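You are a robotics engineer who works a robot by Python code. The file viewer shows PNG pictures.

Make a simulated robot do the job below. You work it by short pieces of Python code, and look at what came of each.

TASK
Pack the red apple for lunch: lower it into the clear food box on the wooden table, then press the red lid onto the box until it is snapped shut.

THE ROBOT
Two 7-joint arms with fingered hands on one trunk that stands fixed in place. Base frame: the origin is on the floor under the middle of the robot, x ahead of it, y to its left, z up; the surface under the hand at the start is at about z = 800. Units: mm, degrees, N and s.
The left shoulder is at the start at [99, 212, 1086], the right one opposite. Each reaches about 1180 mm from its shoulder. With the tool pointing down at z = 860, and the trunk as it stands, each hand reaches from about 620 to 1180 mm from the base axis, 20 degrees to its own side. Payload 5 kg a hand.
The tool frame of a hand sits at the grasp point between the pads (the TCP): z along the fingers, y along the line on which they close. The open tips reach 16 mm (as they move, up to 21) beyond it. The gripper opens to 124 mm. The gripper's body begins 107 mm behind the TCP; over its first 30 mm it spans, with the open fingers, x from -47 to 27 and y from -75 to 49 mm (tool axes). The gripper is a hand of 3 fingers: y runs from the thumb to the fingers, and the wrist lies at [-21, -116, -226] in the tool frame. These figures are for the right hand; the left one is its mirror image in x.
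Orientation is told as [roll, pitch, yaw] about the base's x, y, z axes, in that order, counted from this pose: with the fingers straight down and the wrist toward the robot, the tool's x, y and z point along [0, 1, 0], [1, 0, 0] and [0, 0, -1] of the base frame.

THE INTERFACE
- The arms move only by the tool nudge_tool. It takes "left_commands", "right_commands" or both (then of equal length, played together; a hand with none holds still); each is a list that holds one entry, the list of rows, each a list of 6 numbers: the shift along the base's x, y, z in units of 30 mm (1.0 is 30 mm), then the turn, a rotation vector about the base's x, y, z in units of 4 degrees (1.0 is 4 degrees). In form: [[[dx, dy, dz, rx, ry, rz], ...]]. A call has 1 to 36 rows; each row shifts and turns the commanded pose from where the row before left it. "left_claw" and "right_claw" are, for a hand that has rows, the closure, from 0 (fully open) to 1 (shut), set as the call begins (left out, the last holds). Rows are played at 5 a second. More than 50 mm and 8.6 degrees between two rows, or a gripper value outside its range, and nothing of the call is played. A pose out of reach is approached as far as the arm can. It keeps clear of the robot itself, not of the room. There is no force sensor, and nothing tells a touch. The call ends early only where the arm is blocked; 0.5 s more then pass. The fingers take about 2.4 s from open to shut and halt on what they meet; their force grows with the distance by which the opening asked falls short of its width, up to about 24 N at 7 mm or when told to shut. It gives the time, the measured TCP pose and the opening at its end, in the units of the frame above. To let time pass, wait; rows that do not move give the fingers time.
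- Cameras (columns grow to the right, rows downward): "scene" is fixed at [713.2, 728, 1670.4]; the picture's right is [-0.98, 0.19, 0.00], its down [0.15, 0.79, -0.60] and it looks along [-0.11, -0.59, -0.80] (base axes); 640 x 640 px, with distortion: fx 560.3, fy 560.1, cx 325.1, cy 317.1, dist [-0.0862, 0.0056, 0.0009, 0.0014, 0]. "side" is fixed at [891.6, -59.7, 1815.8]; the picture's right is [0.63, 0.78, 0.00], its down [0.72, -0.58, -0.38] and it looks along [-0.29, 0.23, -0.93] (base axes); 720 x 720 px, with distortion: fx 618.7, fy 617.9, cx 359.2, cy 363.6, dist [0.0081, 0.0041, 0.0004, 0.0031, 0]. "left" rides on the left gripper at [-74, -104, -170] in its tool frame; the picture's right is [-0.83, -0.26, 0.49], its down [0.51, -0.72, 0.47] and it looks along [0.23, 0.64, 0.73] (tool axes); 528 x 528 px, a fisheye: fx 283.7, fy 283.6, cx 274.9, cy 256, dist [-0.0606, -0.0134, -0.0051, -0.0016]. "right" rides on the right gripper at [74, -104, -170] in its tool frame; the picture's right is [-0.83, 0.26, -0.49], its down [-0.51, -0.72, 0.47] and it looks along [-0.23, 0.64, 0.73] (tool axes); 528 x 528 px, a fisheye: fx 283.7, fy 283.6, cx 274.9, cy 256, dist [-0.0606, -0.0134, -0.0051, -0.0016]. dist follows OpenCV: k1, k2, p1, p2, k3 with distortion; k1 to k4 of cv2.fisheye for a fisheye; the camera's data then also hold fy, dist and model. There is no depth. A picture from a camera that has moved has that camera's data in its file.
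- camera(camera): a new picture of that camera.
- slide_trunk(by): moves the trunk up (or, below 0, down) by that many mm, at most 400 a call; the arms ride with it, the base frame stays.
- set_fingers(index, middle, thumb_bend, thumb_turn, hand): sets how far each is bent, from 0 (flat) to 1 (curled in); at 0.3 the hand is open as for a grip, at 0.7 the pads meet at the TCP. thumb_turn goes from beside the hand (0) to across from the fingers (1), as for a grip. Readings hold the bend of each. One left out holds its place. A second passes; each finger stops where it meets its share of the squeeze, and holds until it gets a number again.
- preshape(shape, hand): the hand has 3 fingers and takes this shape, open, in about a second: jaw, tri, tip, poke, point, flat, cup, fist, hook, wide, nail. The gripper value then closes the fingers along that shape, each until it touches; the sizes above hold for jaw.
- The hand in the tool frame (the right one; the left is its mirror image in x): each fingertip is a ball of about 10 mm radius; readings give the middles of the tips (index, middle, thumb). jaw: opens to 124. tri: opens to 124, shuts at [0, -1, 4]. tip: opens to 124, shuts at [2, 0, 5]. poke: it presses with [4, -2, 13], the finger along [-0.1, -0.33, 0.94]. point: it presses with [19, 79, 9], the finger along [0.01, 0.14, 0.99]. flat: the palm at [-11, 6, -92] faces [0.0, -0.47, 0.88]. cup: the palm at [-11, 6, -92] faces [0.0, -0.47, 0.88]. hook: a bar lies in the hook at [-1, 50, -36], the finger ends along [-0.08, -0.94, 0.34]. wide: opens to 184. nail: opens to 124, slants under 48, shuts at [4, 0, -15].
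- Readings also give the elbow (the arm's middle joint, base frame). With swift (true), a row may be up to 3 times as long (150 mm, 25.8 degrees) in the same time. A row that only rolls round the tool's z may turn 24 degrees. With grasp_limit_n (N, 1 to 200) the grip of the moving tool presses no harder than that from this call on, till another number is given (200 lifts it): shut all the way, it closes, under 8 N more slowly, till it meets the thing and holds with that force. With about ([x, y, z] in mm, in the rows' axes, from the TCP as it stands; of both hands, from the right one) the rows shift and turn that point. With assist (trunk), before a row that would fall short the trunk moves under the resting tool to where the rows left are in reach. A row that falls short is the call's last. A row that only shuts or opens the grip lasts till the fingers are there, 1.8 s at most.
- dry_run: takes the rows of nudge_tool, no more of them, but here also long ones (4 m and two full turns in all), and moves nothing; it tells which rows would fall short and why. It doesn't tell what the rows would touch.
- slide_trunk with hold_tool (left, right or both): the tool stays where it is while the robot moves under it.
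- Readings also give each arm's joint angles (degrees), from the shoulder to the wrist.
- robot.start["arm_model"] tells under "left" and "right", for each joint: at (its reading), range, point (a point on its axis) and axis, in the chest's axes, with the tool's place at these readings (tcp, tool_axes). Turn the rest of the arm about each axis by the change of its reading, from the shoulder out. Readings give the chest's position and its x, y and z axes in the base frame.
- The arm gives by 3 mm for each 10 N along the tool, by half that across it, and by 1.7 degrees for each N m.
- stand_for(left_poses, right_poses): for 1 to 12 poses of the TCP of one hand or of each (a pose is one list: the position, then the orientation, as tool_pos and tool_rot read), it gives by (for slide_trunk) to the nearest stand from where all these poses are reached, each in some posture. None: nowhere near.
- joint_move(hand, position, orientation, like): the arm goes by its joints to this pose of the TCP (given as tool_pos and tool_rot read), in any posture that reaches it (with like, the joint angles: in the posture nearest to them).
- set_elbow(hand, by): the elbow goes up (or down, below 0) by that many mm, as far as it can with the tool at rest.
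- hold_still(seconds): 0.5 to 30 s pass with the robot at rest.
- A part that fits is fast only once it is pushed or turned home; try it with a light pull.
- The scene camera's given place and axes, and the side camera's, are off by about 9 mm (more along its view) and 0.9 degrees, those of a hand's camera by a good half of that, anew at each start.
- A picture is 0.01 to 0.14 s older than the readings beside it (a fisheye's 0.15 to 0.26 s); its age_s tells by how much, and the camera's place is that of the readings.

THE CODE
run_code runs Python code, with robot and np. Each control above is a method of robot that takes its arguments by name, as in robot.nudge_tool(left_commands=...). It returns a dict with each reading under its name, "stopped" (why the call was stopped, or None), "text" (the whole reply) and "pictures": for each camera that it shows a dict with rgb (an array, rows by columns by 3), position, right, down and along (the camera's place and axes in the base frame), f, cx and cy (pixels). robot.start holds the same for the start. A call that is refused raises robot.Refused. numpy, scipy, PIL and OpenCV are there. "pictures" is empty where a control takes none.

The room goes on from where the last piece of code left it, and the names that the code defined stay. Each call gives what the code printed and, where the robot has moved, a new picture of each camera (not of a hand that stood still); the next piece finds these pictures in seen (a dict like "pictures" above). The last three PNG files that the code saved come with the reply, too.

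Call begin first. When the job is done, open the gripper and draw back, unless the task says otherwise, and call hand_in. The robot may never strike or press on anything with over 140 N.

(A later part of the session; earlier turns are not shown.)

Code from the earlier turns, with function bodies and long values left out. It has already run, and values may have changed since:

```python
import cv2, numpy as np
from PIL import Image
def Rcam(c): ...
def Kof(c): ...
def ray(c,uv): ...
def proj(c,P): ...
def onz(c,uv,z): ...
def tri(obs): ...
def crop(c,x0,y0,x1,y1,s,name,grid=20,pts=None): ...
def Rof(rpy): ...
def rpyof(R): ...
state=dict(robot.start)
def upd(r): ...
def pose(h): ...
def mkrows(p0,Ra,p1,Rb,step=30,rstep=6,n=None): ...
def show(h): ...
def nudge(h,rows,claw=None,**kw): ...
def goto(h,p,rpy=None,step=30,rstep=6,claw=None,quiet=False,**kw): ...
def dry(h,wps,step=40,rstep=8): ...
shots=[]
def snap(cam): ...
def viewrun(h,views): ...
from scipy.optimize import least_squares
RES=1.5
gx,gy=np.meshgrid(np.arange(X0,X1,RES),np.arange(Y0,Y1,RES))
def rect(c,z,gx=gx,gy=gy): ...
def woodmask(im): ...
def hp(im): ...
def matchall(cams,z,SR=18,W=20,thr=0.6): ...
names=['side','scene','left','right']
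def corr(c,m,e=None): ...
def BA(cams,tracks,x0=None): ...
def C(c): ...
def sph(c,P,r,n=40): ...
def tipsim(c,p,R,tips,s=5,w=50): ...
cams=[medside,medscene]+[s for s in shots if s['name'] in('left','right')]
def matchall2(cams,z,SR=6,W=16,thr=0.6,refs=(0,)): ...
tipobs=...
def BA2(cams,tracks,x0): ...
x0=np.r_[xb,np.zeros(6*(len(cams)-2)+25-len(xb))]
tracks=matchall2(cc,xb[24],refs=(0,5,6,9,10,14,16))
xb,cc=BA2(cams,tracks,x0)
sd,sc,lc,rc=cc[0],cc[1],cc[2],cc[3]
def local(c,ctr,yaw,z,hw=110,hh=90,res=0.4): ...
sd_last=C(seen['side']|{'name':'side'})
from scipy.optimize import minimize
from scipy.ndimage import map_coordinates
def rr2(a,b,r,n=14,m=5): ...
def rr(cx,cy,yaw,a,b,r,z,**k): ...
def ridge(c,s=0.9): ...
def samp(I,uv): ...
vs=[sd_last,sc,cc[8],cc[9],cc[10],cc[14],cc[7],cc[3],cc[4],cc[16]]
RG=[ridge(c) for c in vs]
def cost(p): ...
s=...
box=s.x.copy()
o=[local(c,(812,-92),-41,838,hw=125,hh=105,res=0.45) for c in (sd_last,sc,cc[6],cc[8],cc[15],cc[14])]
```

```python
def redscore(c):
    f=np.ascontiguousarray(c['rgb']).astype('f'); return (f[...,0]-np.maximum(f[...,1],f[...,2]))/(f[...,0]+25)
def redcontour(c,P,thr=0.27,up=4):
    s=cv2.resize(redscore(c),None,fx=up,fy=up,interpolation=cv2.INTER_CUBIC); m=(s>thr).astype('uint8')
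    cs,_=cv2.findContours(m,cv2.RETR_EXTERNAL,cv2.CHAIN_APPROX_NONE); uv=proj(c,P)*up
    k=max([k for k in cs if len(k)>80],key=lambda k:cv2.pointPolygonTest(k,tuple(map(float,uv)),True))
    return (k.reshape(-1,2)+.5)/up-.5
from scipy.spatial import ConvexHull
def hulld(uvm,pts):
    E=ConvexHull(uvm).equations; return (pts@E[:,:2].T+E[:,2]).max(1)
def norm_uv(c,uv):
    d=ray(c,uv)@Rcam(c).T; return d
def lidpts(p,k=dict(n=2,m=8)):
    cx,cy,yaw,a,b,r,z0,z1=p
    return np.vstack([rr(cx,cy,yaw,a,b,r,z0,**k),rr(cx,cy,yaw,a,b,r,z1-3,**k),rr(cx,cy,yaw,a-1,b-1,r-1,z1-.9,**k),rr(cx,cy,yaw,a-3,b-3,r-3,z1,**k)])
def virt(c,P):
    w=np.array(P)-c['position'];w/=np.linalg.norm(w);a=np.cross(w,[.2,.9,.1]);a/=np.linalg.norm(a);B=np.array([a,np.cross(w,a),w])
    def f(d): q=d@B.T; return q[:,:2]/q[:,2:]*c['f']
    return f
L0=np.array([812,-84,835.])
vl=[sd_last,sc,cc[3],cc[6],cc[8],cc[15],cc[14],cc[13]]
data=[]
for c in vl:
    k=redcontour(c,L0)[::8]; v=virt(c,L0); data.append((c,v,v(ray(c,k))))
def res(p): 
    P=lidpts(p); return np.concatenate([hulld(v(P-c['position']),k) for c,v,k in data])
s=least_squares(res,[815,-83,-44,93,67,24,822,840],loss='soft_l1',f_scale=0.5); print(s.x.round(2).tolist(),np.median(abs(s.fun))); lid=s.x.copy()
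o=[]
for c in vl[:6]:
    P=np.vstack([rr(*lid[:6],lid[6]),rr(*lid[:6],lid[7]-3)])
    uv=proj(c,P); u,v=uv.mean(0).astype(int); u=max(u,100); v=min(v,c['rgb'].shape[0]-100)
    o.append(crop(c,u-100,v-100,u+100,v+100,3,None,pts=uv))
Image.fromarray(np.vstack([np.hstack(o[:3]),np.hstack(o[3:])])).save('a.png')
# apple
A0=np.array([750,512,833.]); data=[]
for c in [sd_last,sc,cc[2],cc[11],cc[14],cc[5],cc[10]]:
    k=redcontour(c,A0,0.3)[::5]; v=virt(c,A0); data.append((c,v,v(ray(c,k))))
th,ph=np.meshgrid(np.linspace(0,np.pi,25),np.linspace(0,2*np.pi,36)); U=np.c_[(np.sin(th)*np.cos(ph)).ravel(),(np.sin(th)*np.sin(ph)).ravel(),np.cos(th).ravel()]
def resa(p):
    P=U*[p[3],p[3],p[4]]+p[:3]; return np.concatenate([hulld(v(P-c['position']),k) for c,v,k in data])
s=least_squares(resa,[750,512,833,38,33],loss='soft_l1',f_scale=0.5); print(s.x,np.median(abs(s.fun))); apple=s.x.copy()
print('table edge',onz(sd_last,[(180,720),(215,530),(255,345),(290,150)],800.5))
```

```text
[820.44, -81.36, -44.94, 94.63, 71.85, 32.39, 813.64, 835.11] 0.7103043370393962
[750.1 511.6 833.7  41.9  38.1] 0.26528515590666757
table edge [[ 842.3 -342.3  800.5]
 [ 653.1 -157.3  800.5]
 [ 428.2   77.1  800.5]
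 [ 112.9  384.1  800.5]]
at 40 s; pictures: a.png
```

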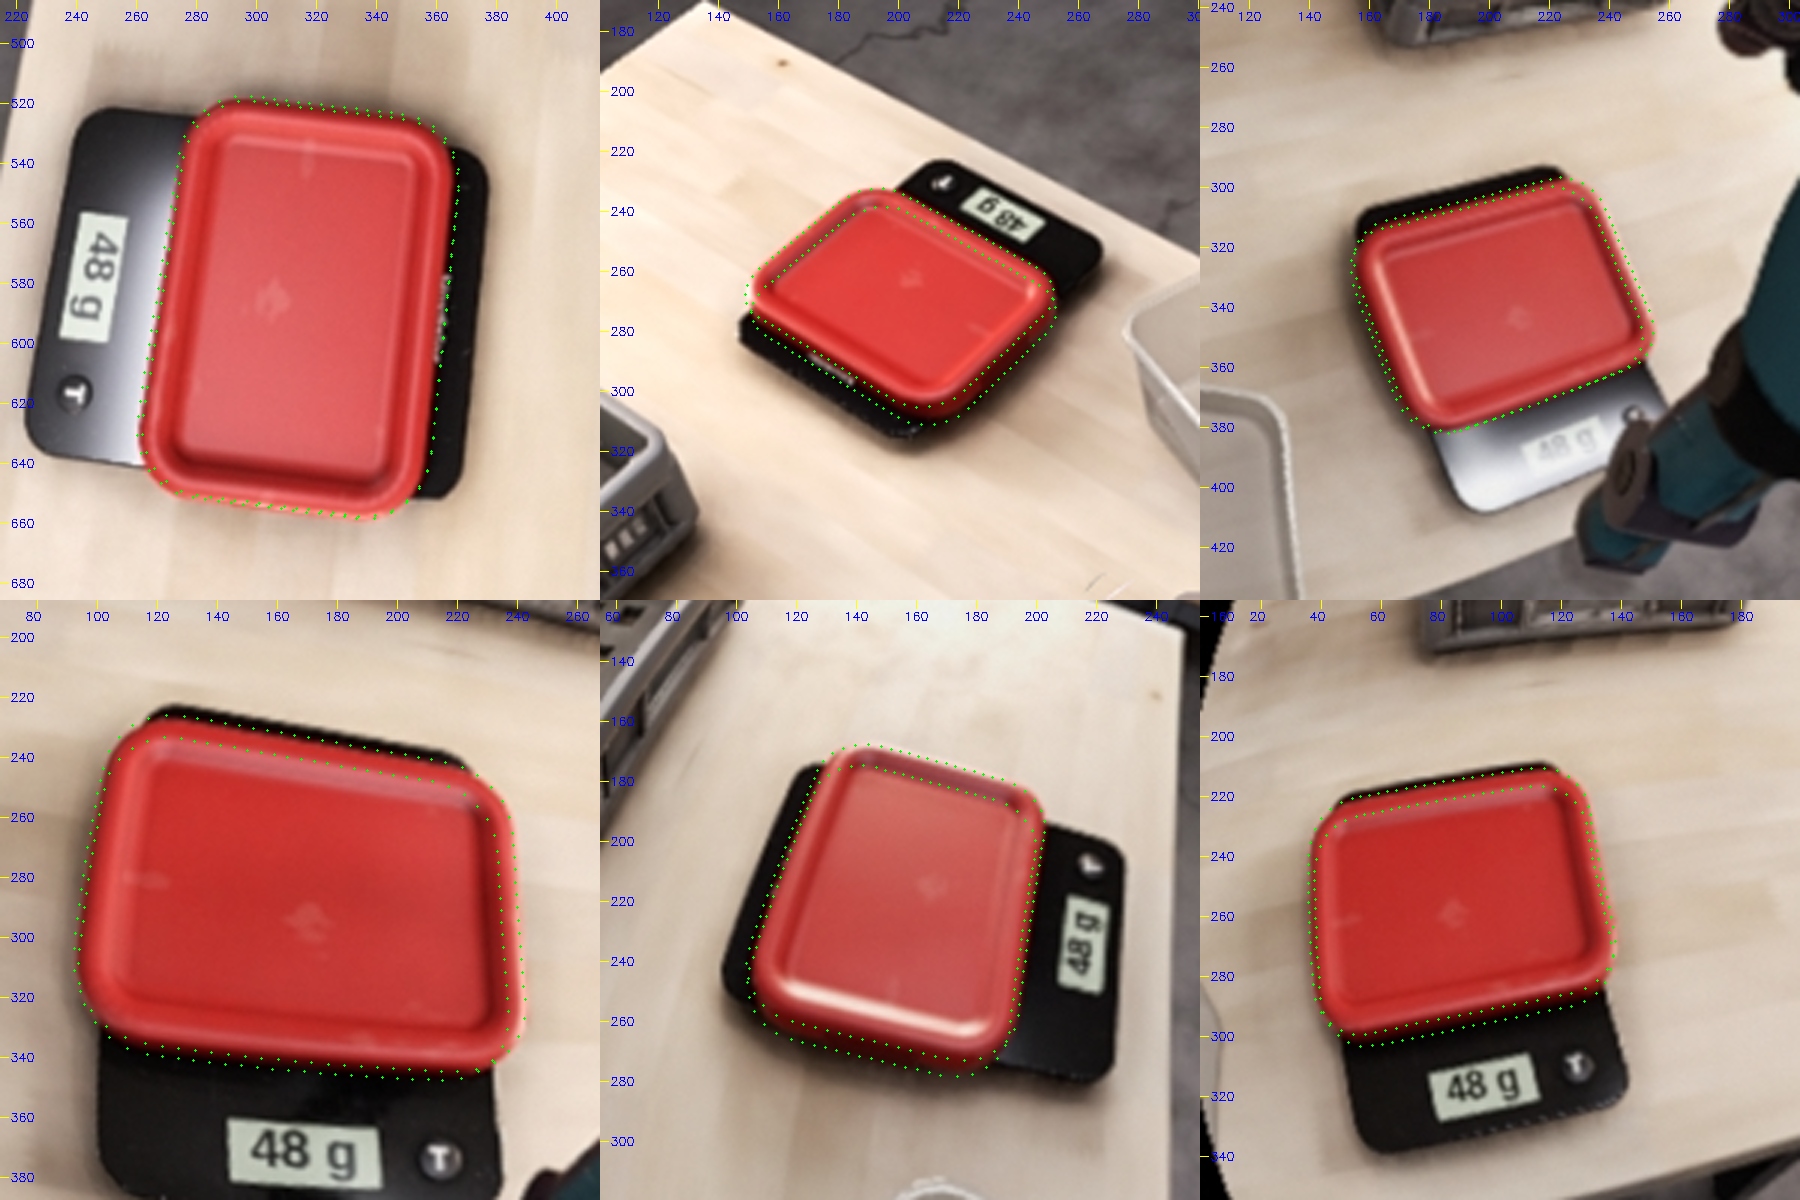

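```python
YB=24.6
Rb=Rof((0,0,YB)); pa=np.array([750.1,511.6,836])-Rb@np.array([2,0,0]); pb=np.array([574.8,39.4,840])-Rb@np.array([2,0,0])
dry('left',[(pa+[0,0,90],(0,0,YB)),(pa,(0,0,YB)),(pa+[0,0,150],(0,0,YB)),(pb+[0,0,150],(0,0,YB)),(pb,(0,0,YB))])
goto('left',pa+[0,0,75],(0,0,YB),step=25,rstep=6)
```

```text
28 every row is in reach
left fingertips at the last pose, as now bent (base frame): [[645.0, 60.0, 836.0], [636.0, 83.0, 835.0], [511.0, 9.0, 838.0]]
left t 41.1 pos [751.2, 511.5, 911.0] rot [0.0, 0.0, 24.8] open 123.8 J [104.0, 75.5, -58.9, 107.2, 57.6, -79.2, 54.7] elbow [244.8, 665.8, 1053.0] stopped None
at 41 s; pictures: scene, left, side
```

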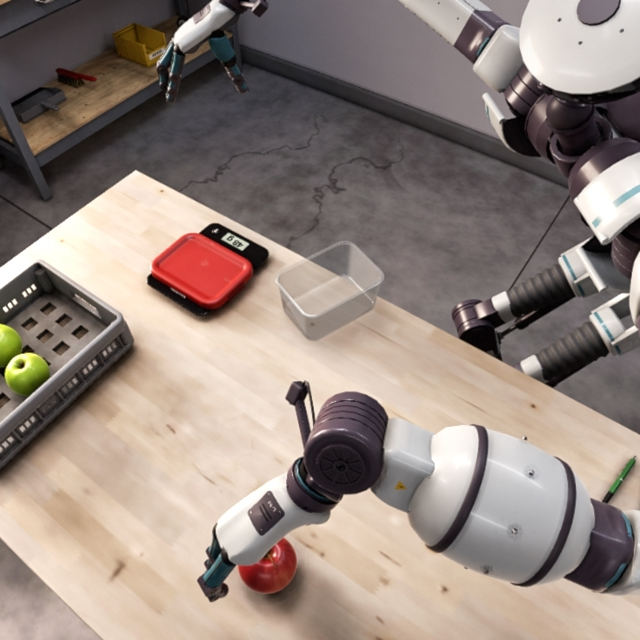

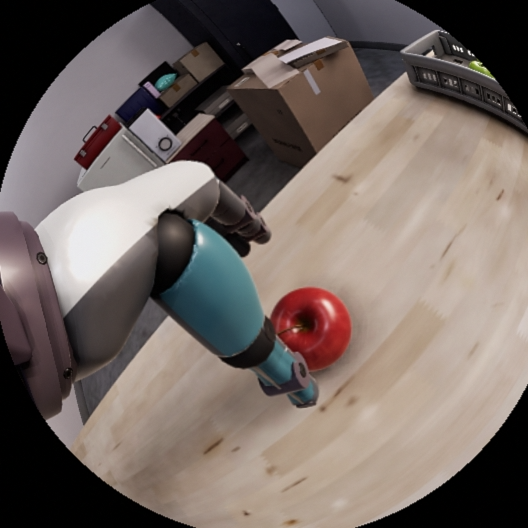

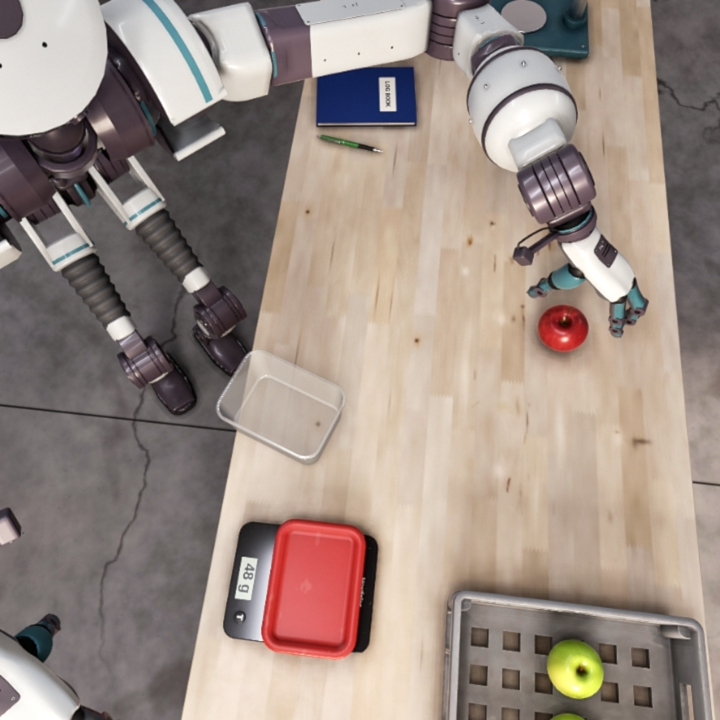

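```python
pa[2]=842
goto('left',pa,(0,0,YB),step=15)
nudge('left',[[0]*6]*3,claw=1.0,grasp_limit_n=14); show('left')
nudge('left',[[0]*6]*3); show('left'); print(state['left_fingertips'],state['left_bend'])
```

```text
left t 42.5 pos [751.2, 509.7, 840.8] rot [0.2, 0.1, 24.7] open 123.8 J [98.1, 75.7, -61.3, 107.3, 53.3, -72.8, 58.2] elbow [235.1, 667.2, 1041.4] stopped None
left t 45.2 pos [750.8, 509.8, 841.1] rot [0.2, 0.1, 24.7] open 74.6 J [98.1, 75.7, -61.3, 107.3, 53.3, -72.8, 58.1] elbow [235.1, 667.2, 1041.4] stopped None
left t 46.0 pos [750.8, 509.7, 841.1] rot [0.2, 0.2, 24.7] open 74.6 J [98.2, 75.7, -61.3, 107.3, 53.3, -72.9, 58.2] elbow [235.1, 667.2, 1041.4] stopped None
[[-8.7, 45.8, 5.5], [16.8, 47.1, 5.5], [0.0, -50.1, 3.1]] [0.46, 0.46, 0.46, 0.99]
at 46 s; pictures: scene, left, side
```

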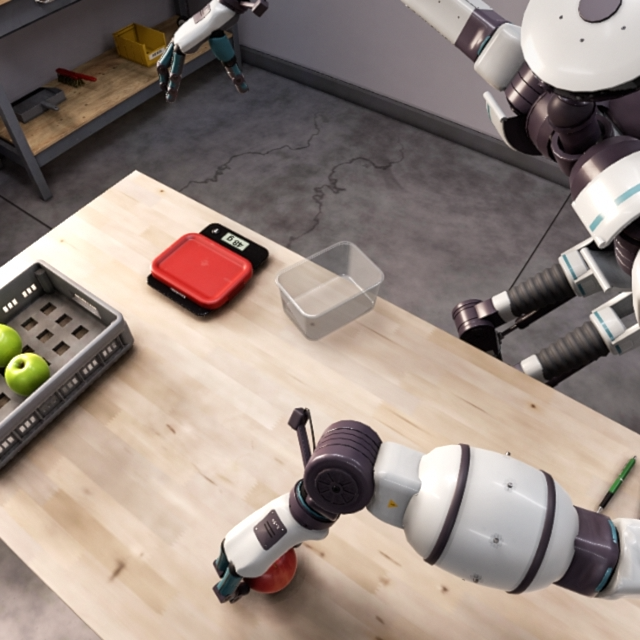

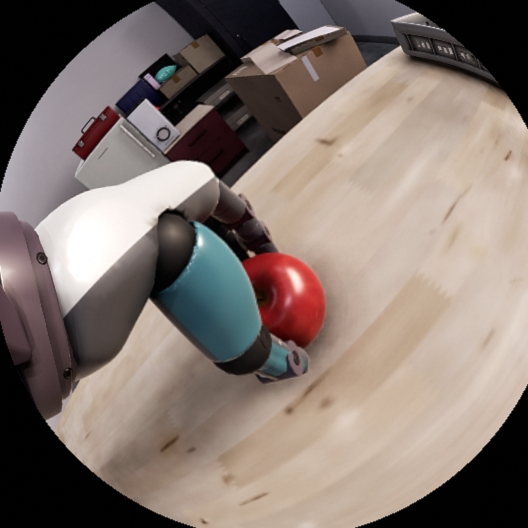

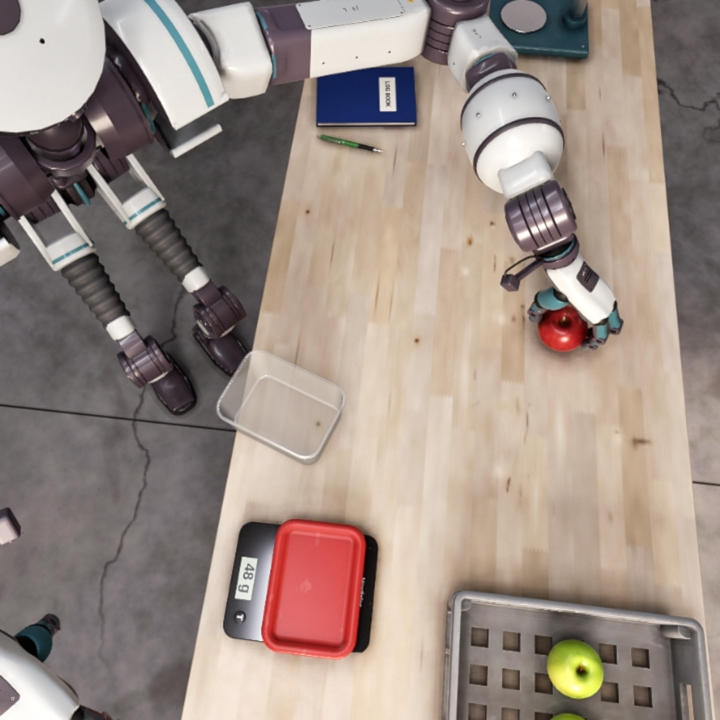

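```python
g0=snap('left')
goto('left',pa+[0,0,30],(0,0,YB),step=8)
upd(robot.hold_still(seconds=0.7)); show('left'); print(state['left_fingertips'])
g1=snap('left')
Image.fromarray(np.hstack([crop(g0,200,200,360,400,4,None),crop(g1,200,200,360,400,4,None)])).save('a.png')
```

```text
left t 47.3 pos [751.7, 508.6, 870.6] rot [0.2, 0.1, 24.7] open 74.7 J [100.6, 75.6, -59.0, 107.6, 55.5, -76.4, 56.3] elbow [242.2, 668.4, 1041.2] stopped None
left t 48.0 pos [751.3, 509.3, 871.9] rot [0.2, 0.1, 24.7] open 74.7 J [100.5, 75.6, -59.0, 107.6, 55.5, -76.3, 56.3] elbow [240.4, 669.2, 1040.4] stopped None
[[-8.7, 45.8, 5.5], [16.8, 47.1, 5.5], [0.0, -50.1, 3.1]]
at 48 s; pictures: scene, left, side, a.png
```

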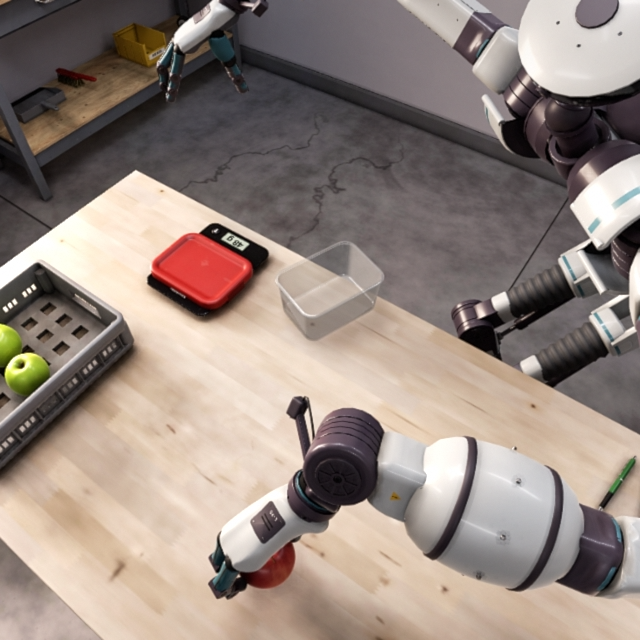

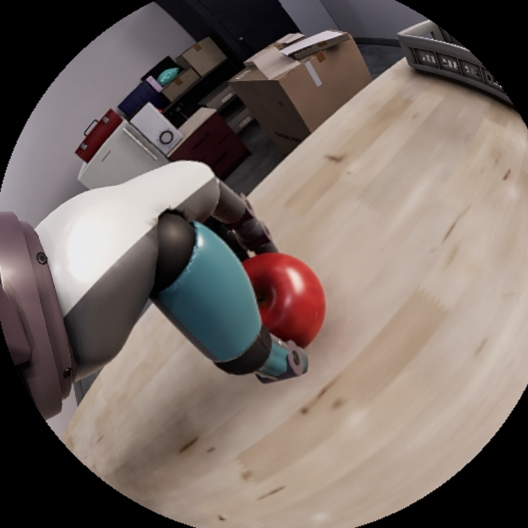

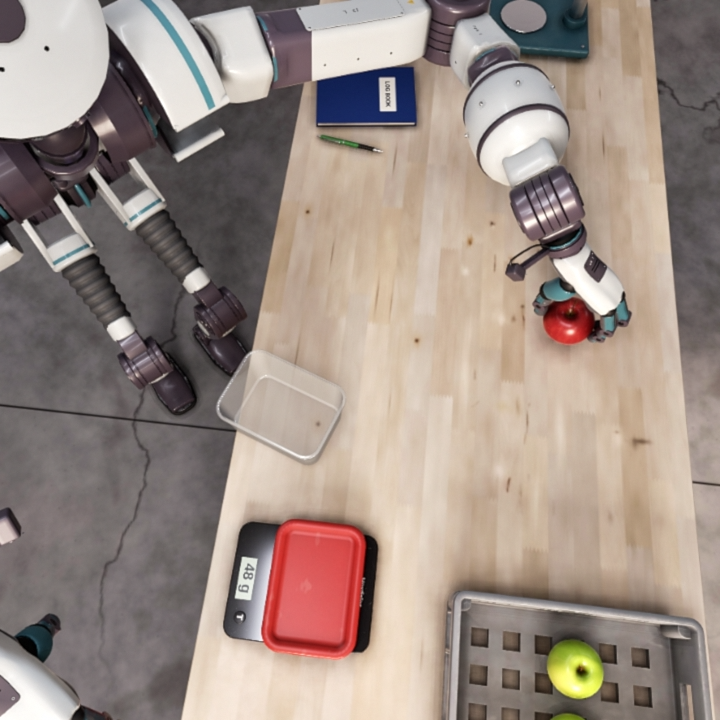

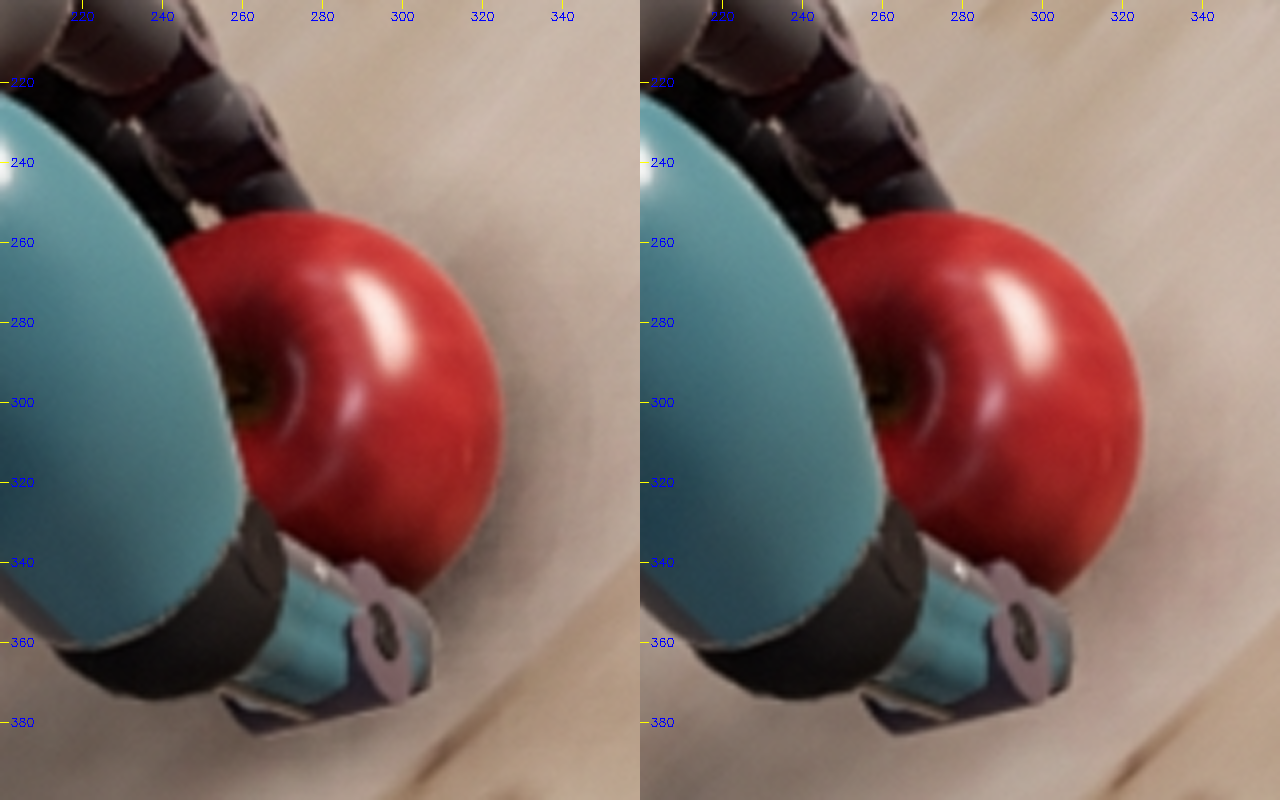

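```python
goto('left',pa+[0,0,130],(0,0,YB),step=20)
pb=np.array([574.8,39.4,0])-Rb@np.array([2,2,0])
goto('left',pb+[0,0,975],(0,0,YB),step=25)
goto('left',pb+[0,0,940],(0,0,YB),step=12)
upd(robot.hold_still(seconds=0.5)); show('left'); print(pb)
```

```text
left t 49.7 pos [750.1, 508.6, 971.8] rot [-0.4, 0.1, 24.4] open 74.7 J [107.3, 74.1, -54.4, 106.1, 60.6, -85.3, 51.4] elbow [255.7, 664.3, 1061.5] stopped None
left t 54.4 pos [575.3, 37.2, 976.8] rot [0.1, -0.5, 24.6] open 75.3 J [147.9, 33.8, -94.7, 133.6, 76.7, -103.4, 120.7] elbow [486.4, 450.1, 1243.8] stopped None
left t 55.7 pos [573.7, 36.0, 940.0] rot [-0.1, 0.4, 24.6] open 75.2 J [144.9, 33.5, -97.0, 134.6, 73.2, -102.1, 122.6] elbow [495.0, 445.8, 1226.0] stopped None
left t 56.2 pos [573.8, 36.0, 939.9] rot [-0.1, 0.4, 24.6] open 75.2 J [144.9, 33.5, -97.0, 134.6, 73.2, -102.2, 122.7] elbow [495.0, 445.8, 1226.0] stopped None
[573.8  36.7   0. ]
at 56 s; pictures: scene, left, side
```

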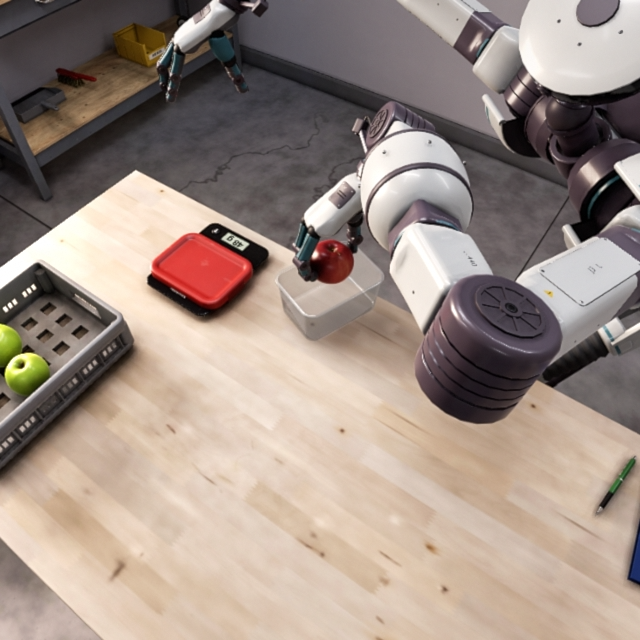

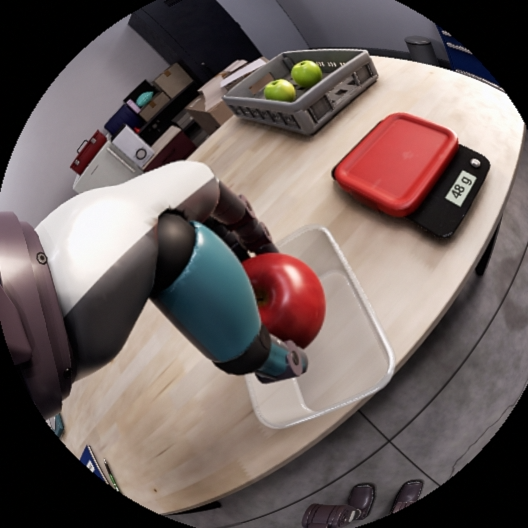

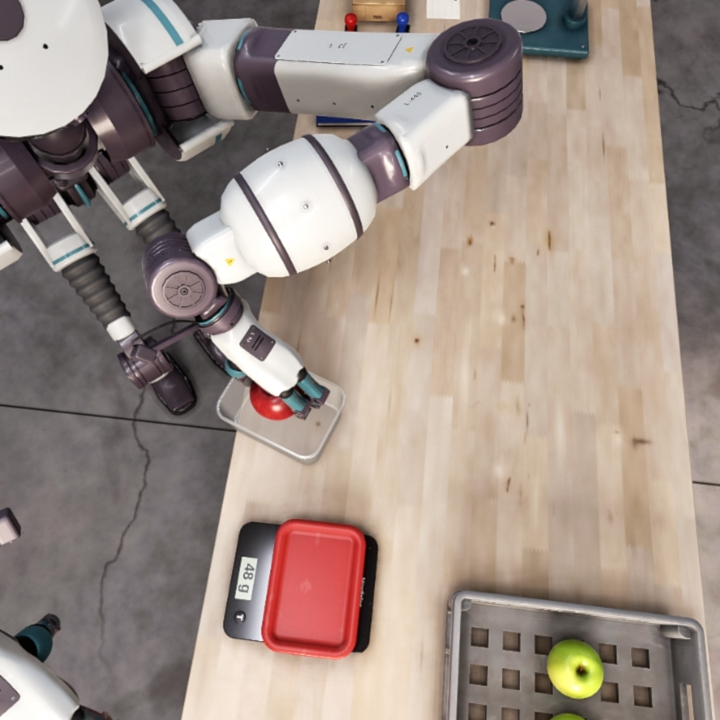

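```python
def get(n): return C(dict(seen[n])|{'name':n})
p,R=pose('left')
def toolview(c,p,R,x,res=0.4):
    ys,zs=np.meshgrid(np.arange(-120,120,res),np.arange(-130,70,res))
    P=p+np.stack([np.full(ys.shape,x),ys,zs],-1).reshape(-1,3)@R.T
    uv=proj(c,P).astype('f'); im=cv2.remap(np.ascontiguousarray(c['rgb']),uv[:,0].reshape(ys.shape),uv[:,1].reshape(ys.shape),cv2.INTER_CUBIC)
    for y in (-85,0,85): cv2.line(im,(int((y+120)/res),0),(int((y+120)/res),im.shape[0]),(0,255,0),1)
    for z in (-46,0): cv2.line(im,(0,int((z+130)/res)),(im.shape[1],int((z+130)/res)),(0,0,255),1)
    return im
Image.fromarray(np.hstack([toolview(get('scene'),p,R,0),toolview(get('scene'),p,R,16),toolview(get('left'),p,R,0)])).save('a.png')
```

```text
at 56 s; pictures: a.png
```

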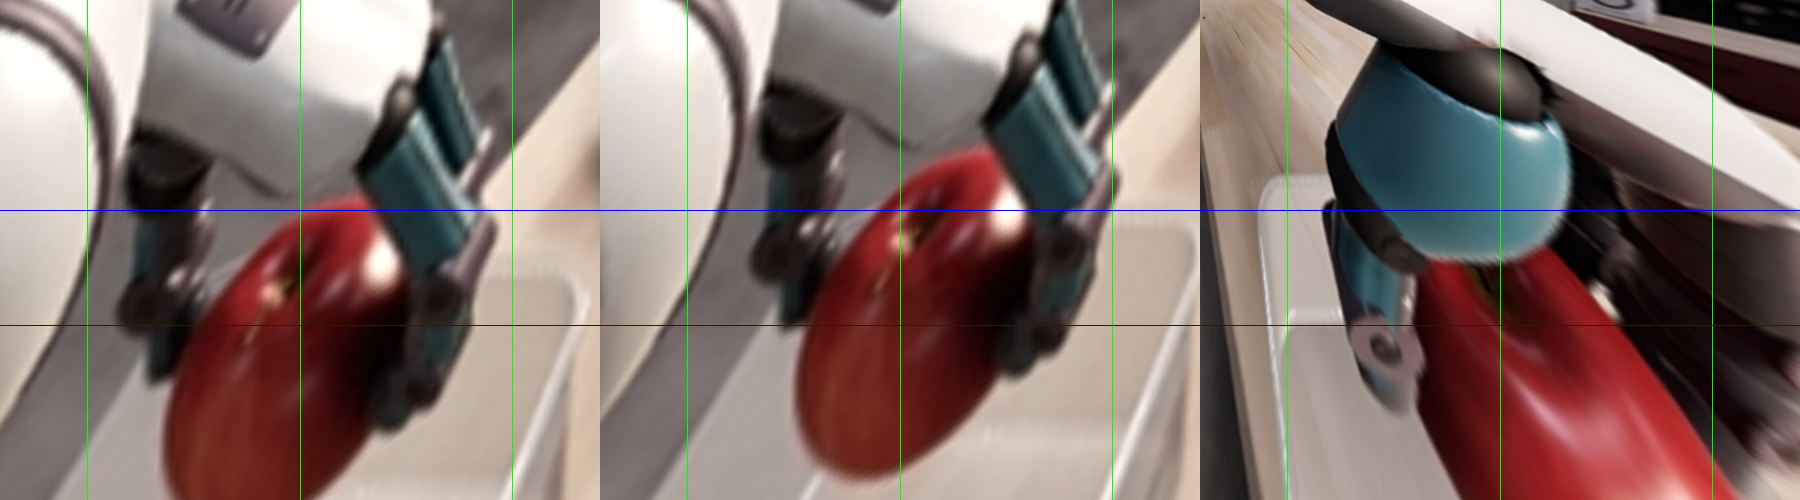

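```python
pb=np.array([574.8,39.4,0])-Rb@np.array([2,7,0])
goto('left',pb+[0,0,925],(0,0,YB),step=10)
goto('left',pb+[0,0,868],(0,0,YB),step=10)
upd(robot.hold_still(seconds=0.5)); show('left'); print(pb)
def boxov(name='a.png',b=None,cs=('side','scene','left'),w=100,s=3):
    o=[]
    for n in cs:
        c=C(snap(n)); uv=proj(c,rr(*(box if b is None else b))); u,v=uv.mean(0).astype(int); H=c['rgb'].shape[0]; u=int(np.clip(u,w,H-w)); v=int(np.clip(v,w,H-w))
        o.append(crop(c,u-w,v-w,u+w,v+w,s,None,pts=uv))
    Image.fromarray(np.hstack(o)).save(name)
boxov()
```

```text
left t 57.0 pos [568.0, 34.9, 925.5] rot [0.0, -0.3, 24.6] open 75.2 J [144.7, 32.8, -98.9, 135.8, 71.6, -101.8, 124.8] elbow [501.8, 439.7, 1219.2] stopped None
left t 58.8 pos [568.1, 37.5, 867.3] rot [0.2, -0.2, 24.5] open 75.1 J [140.7, 31.9, -103.9, 136.2, 65.1, -100.0, 127.5] elbow [513.1, 436.8, 1187.4] stopped None
left t 59.3 pos [568.4, 37.5, 867.3] rot [0.2, -0.1, 24.5] open 75.1 J [140.7, 31.9, -103.8, 136.2, 65.1, -100.0, 127.4] elbow [513.1, 436.8, 1187.4] stopped None
[569.3  34.7   0. ]
at 59 s; pictures: scene, left, side, a.png
```

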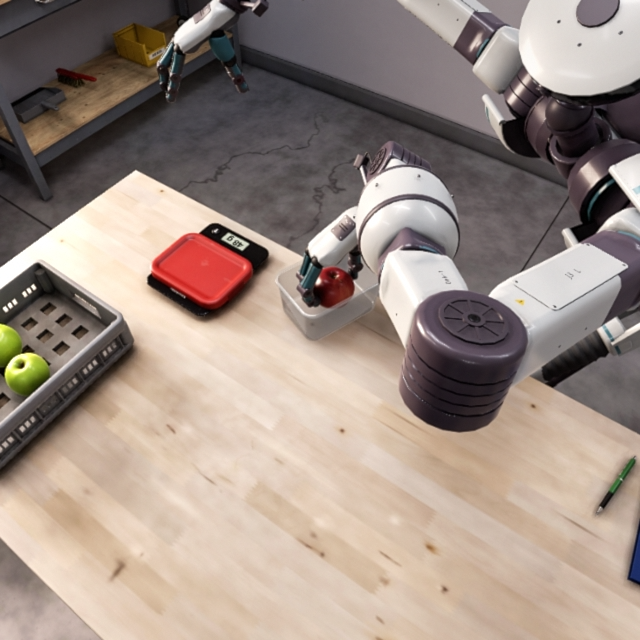

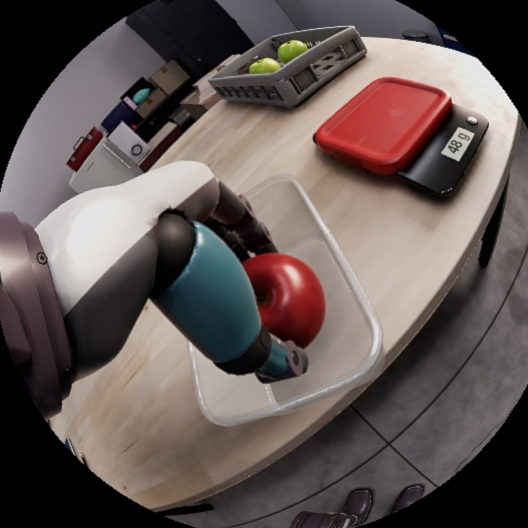

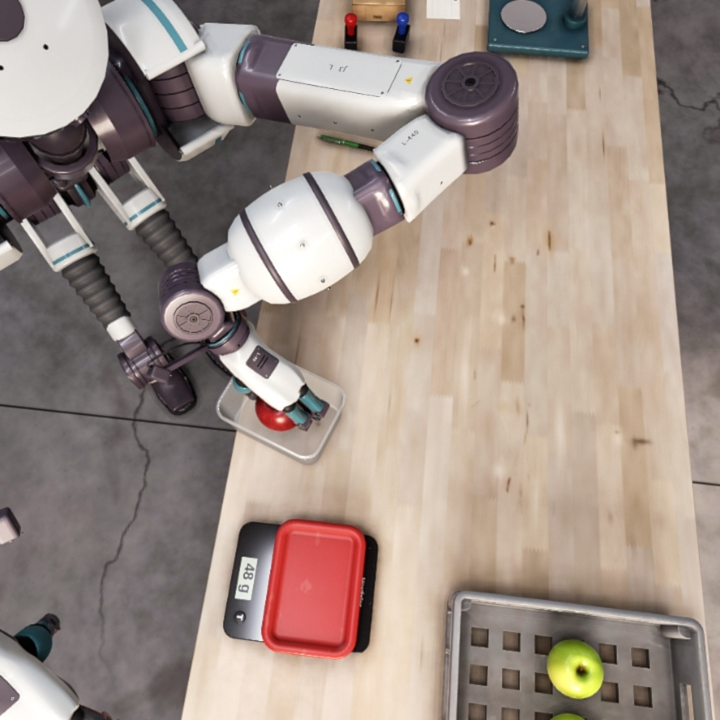

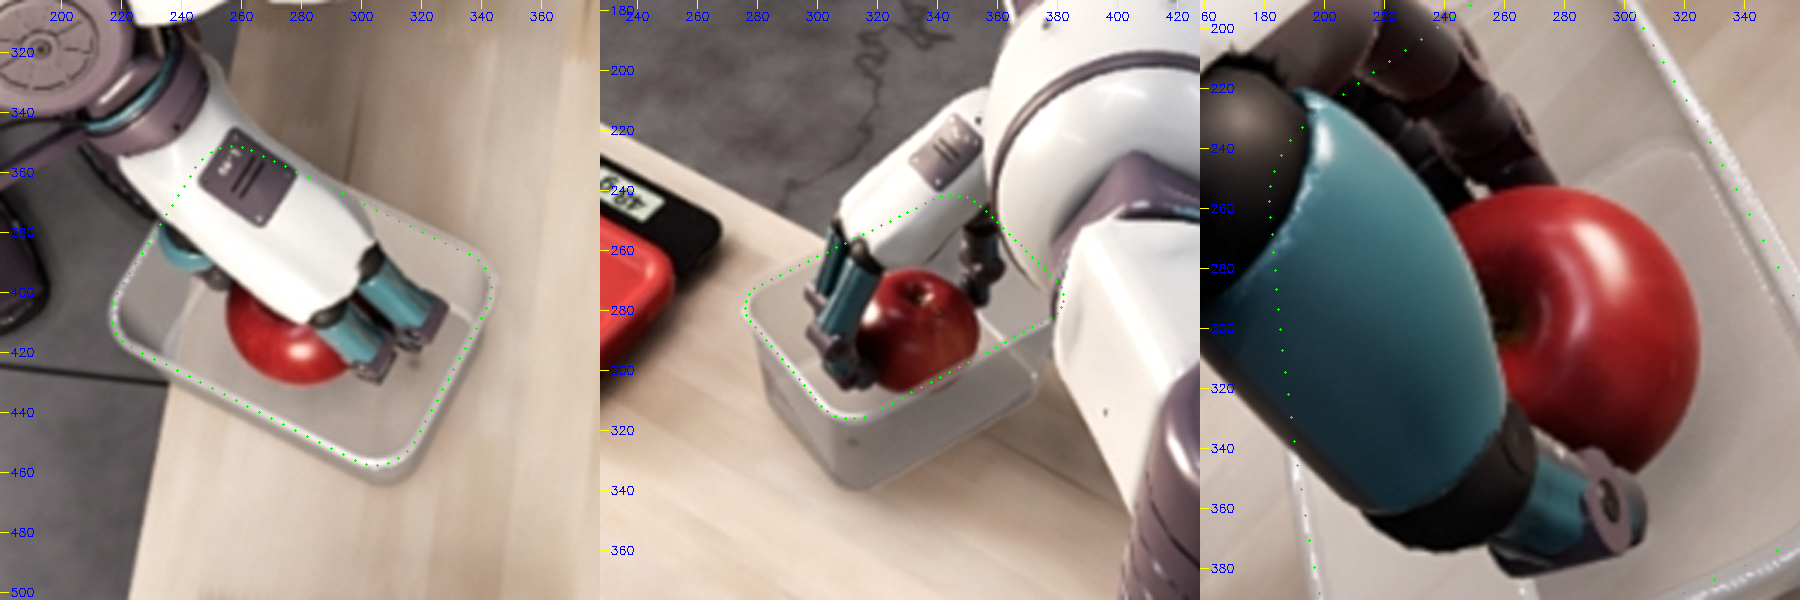

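```python
goto('left',pb+[1.5,0,848],(0,0,YB),step=6); g2=snap('left')
p,_=pose('left')
nudge('left',[[0,0,-(p[2]-843)/30/3,0,0,0]]*3); upd(robot.hold_still(seconds=0.5)); show('left'); print(state['left_fingertips'])
g3=snap('left')
Image.fromarray(np.hstack([crop(g2,200,200,360,400,4,None),crop(g3,200,200,360,400,4,None)])).save('b.png')
boxov()
```

```text
left t 60.4 pos [571.6, 33.0, 848.6] rot [0.0, 0.2, 24.5] open 75.3 J [138.8, 31.6, -104.8, 135.7, 62.9, -99.4, 128.1] elbow [513.7, 432.8, 1175.3] stopped None
left t 61.9 pos [572.2, 32.5, 845.4] rot [-0.2, 0.1, 24.6] open 74.8 J [138.4, 31.5, -105.0, 135.6, 62.3, -99.5, 128.2] elbow [516.1, 433.3, 1170.4] stopped None
[[-7.8, 46.4, 5.6], [16.3, 46.2, 5.0], [-0.1, -49.7, 3.7]]
at 62 s; pictures: scene, left, side, b.png, a.png
```

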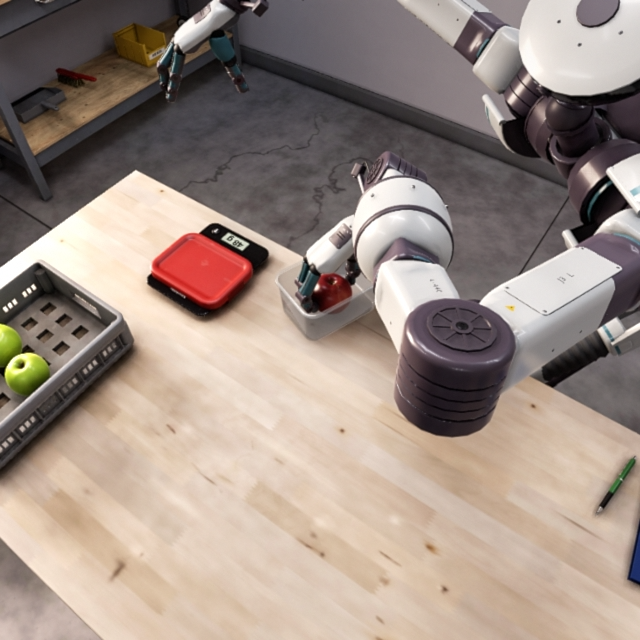

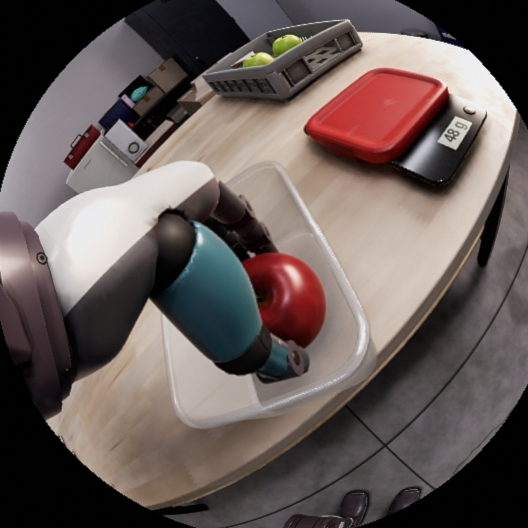

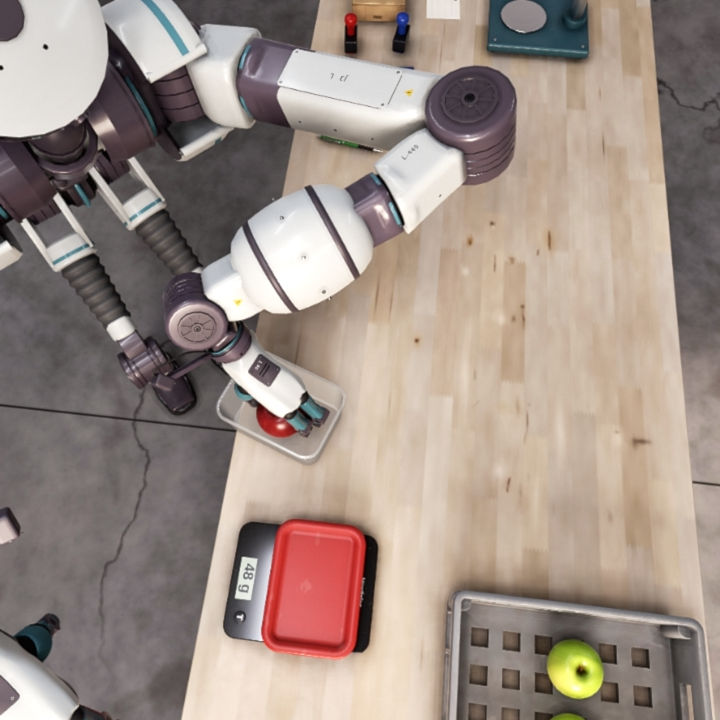

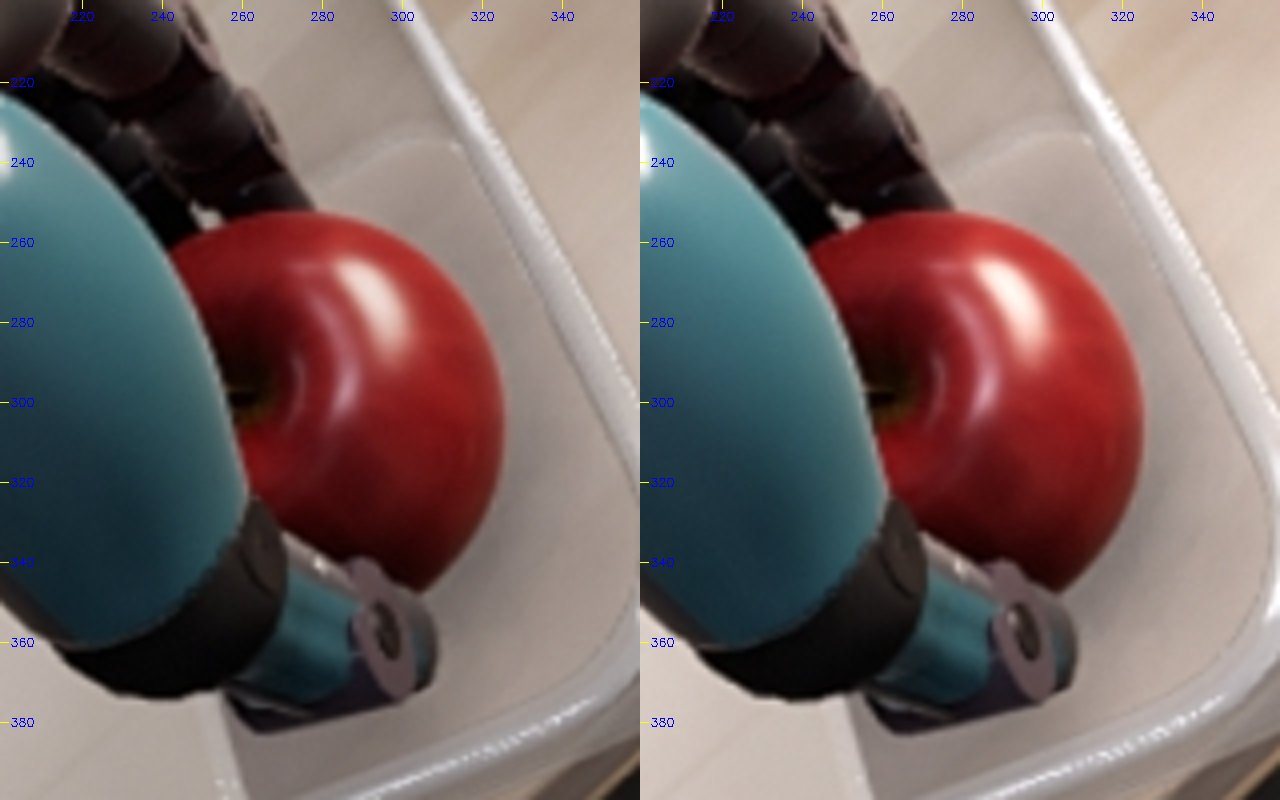

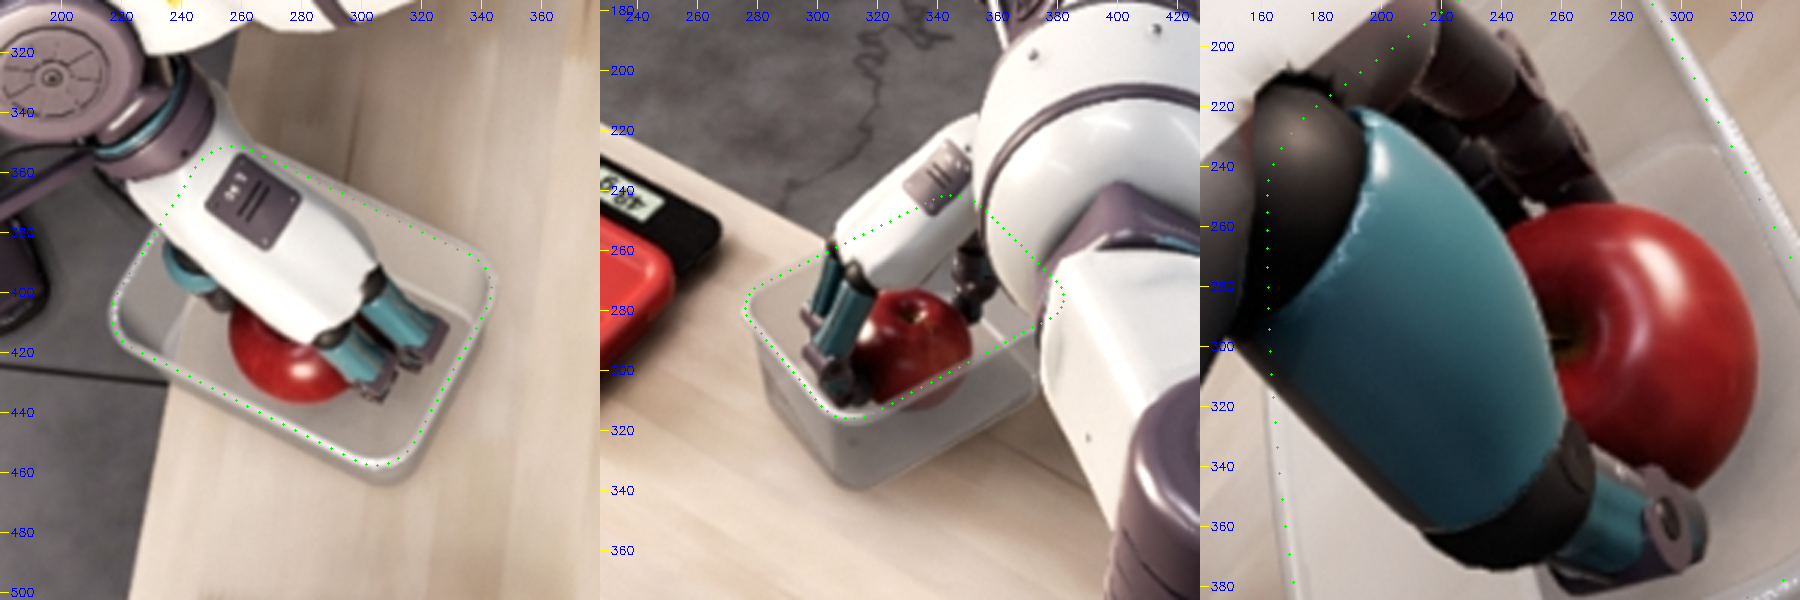

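```python
nudge('left',[[0,0,-1/30,0,0,0]]*2); upd(robot.hold_still(seconds=0.5)); show('left'); print(state['left_fingertips'])
g4=snap('left')
Image.fromarray(np.hstack([crop(g3,200,200,400,400,4,None),crop(g4,200,200,400,400,4,None)])).save('b.png')
```

```text
left t 63.0 pos [572.3, 32.3, 845.0] rot [-0.2, 0.0, 24.6] open 74.8 J [138.3, 31.5, -105.0, 135.6, 62.2, -99.5, 128.2] elbow [515.4, 431.0, 1169.4] stopped None
[[-7.8, 46.4, 5.6], [15.8, 46.5, 3.4], [-0.1, -49.7, 3.7]]
at 63 s; pictures: scene, side, b.png
```

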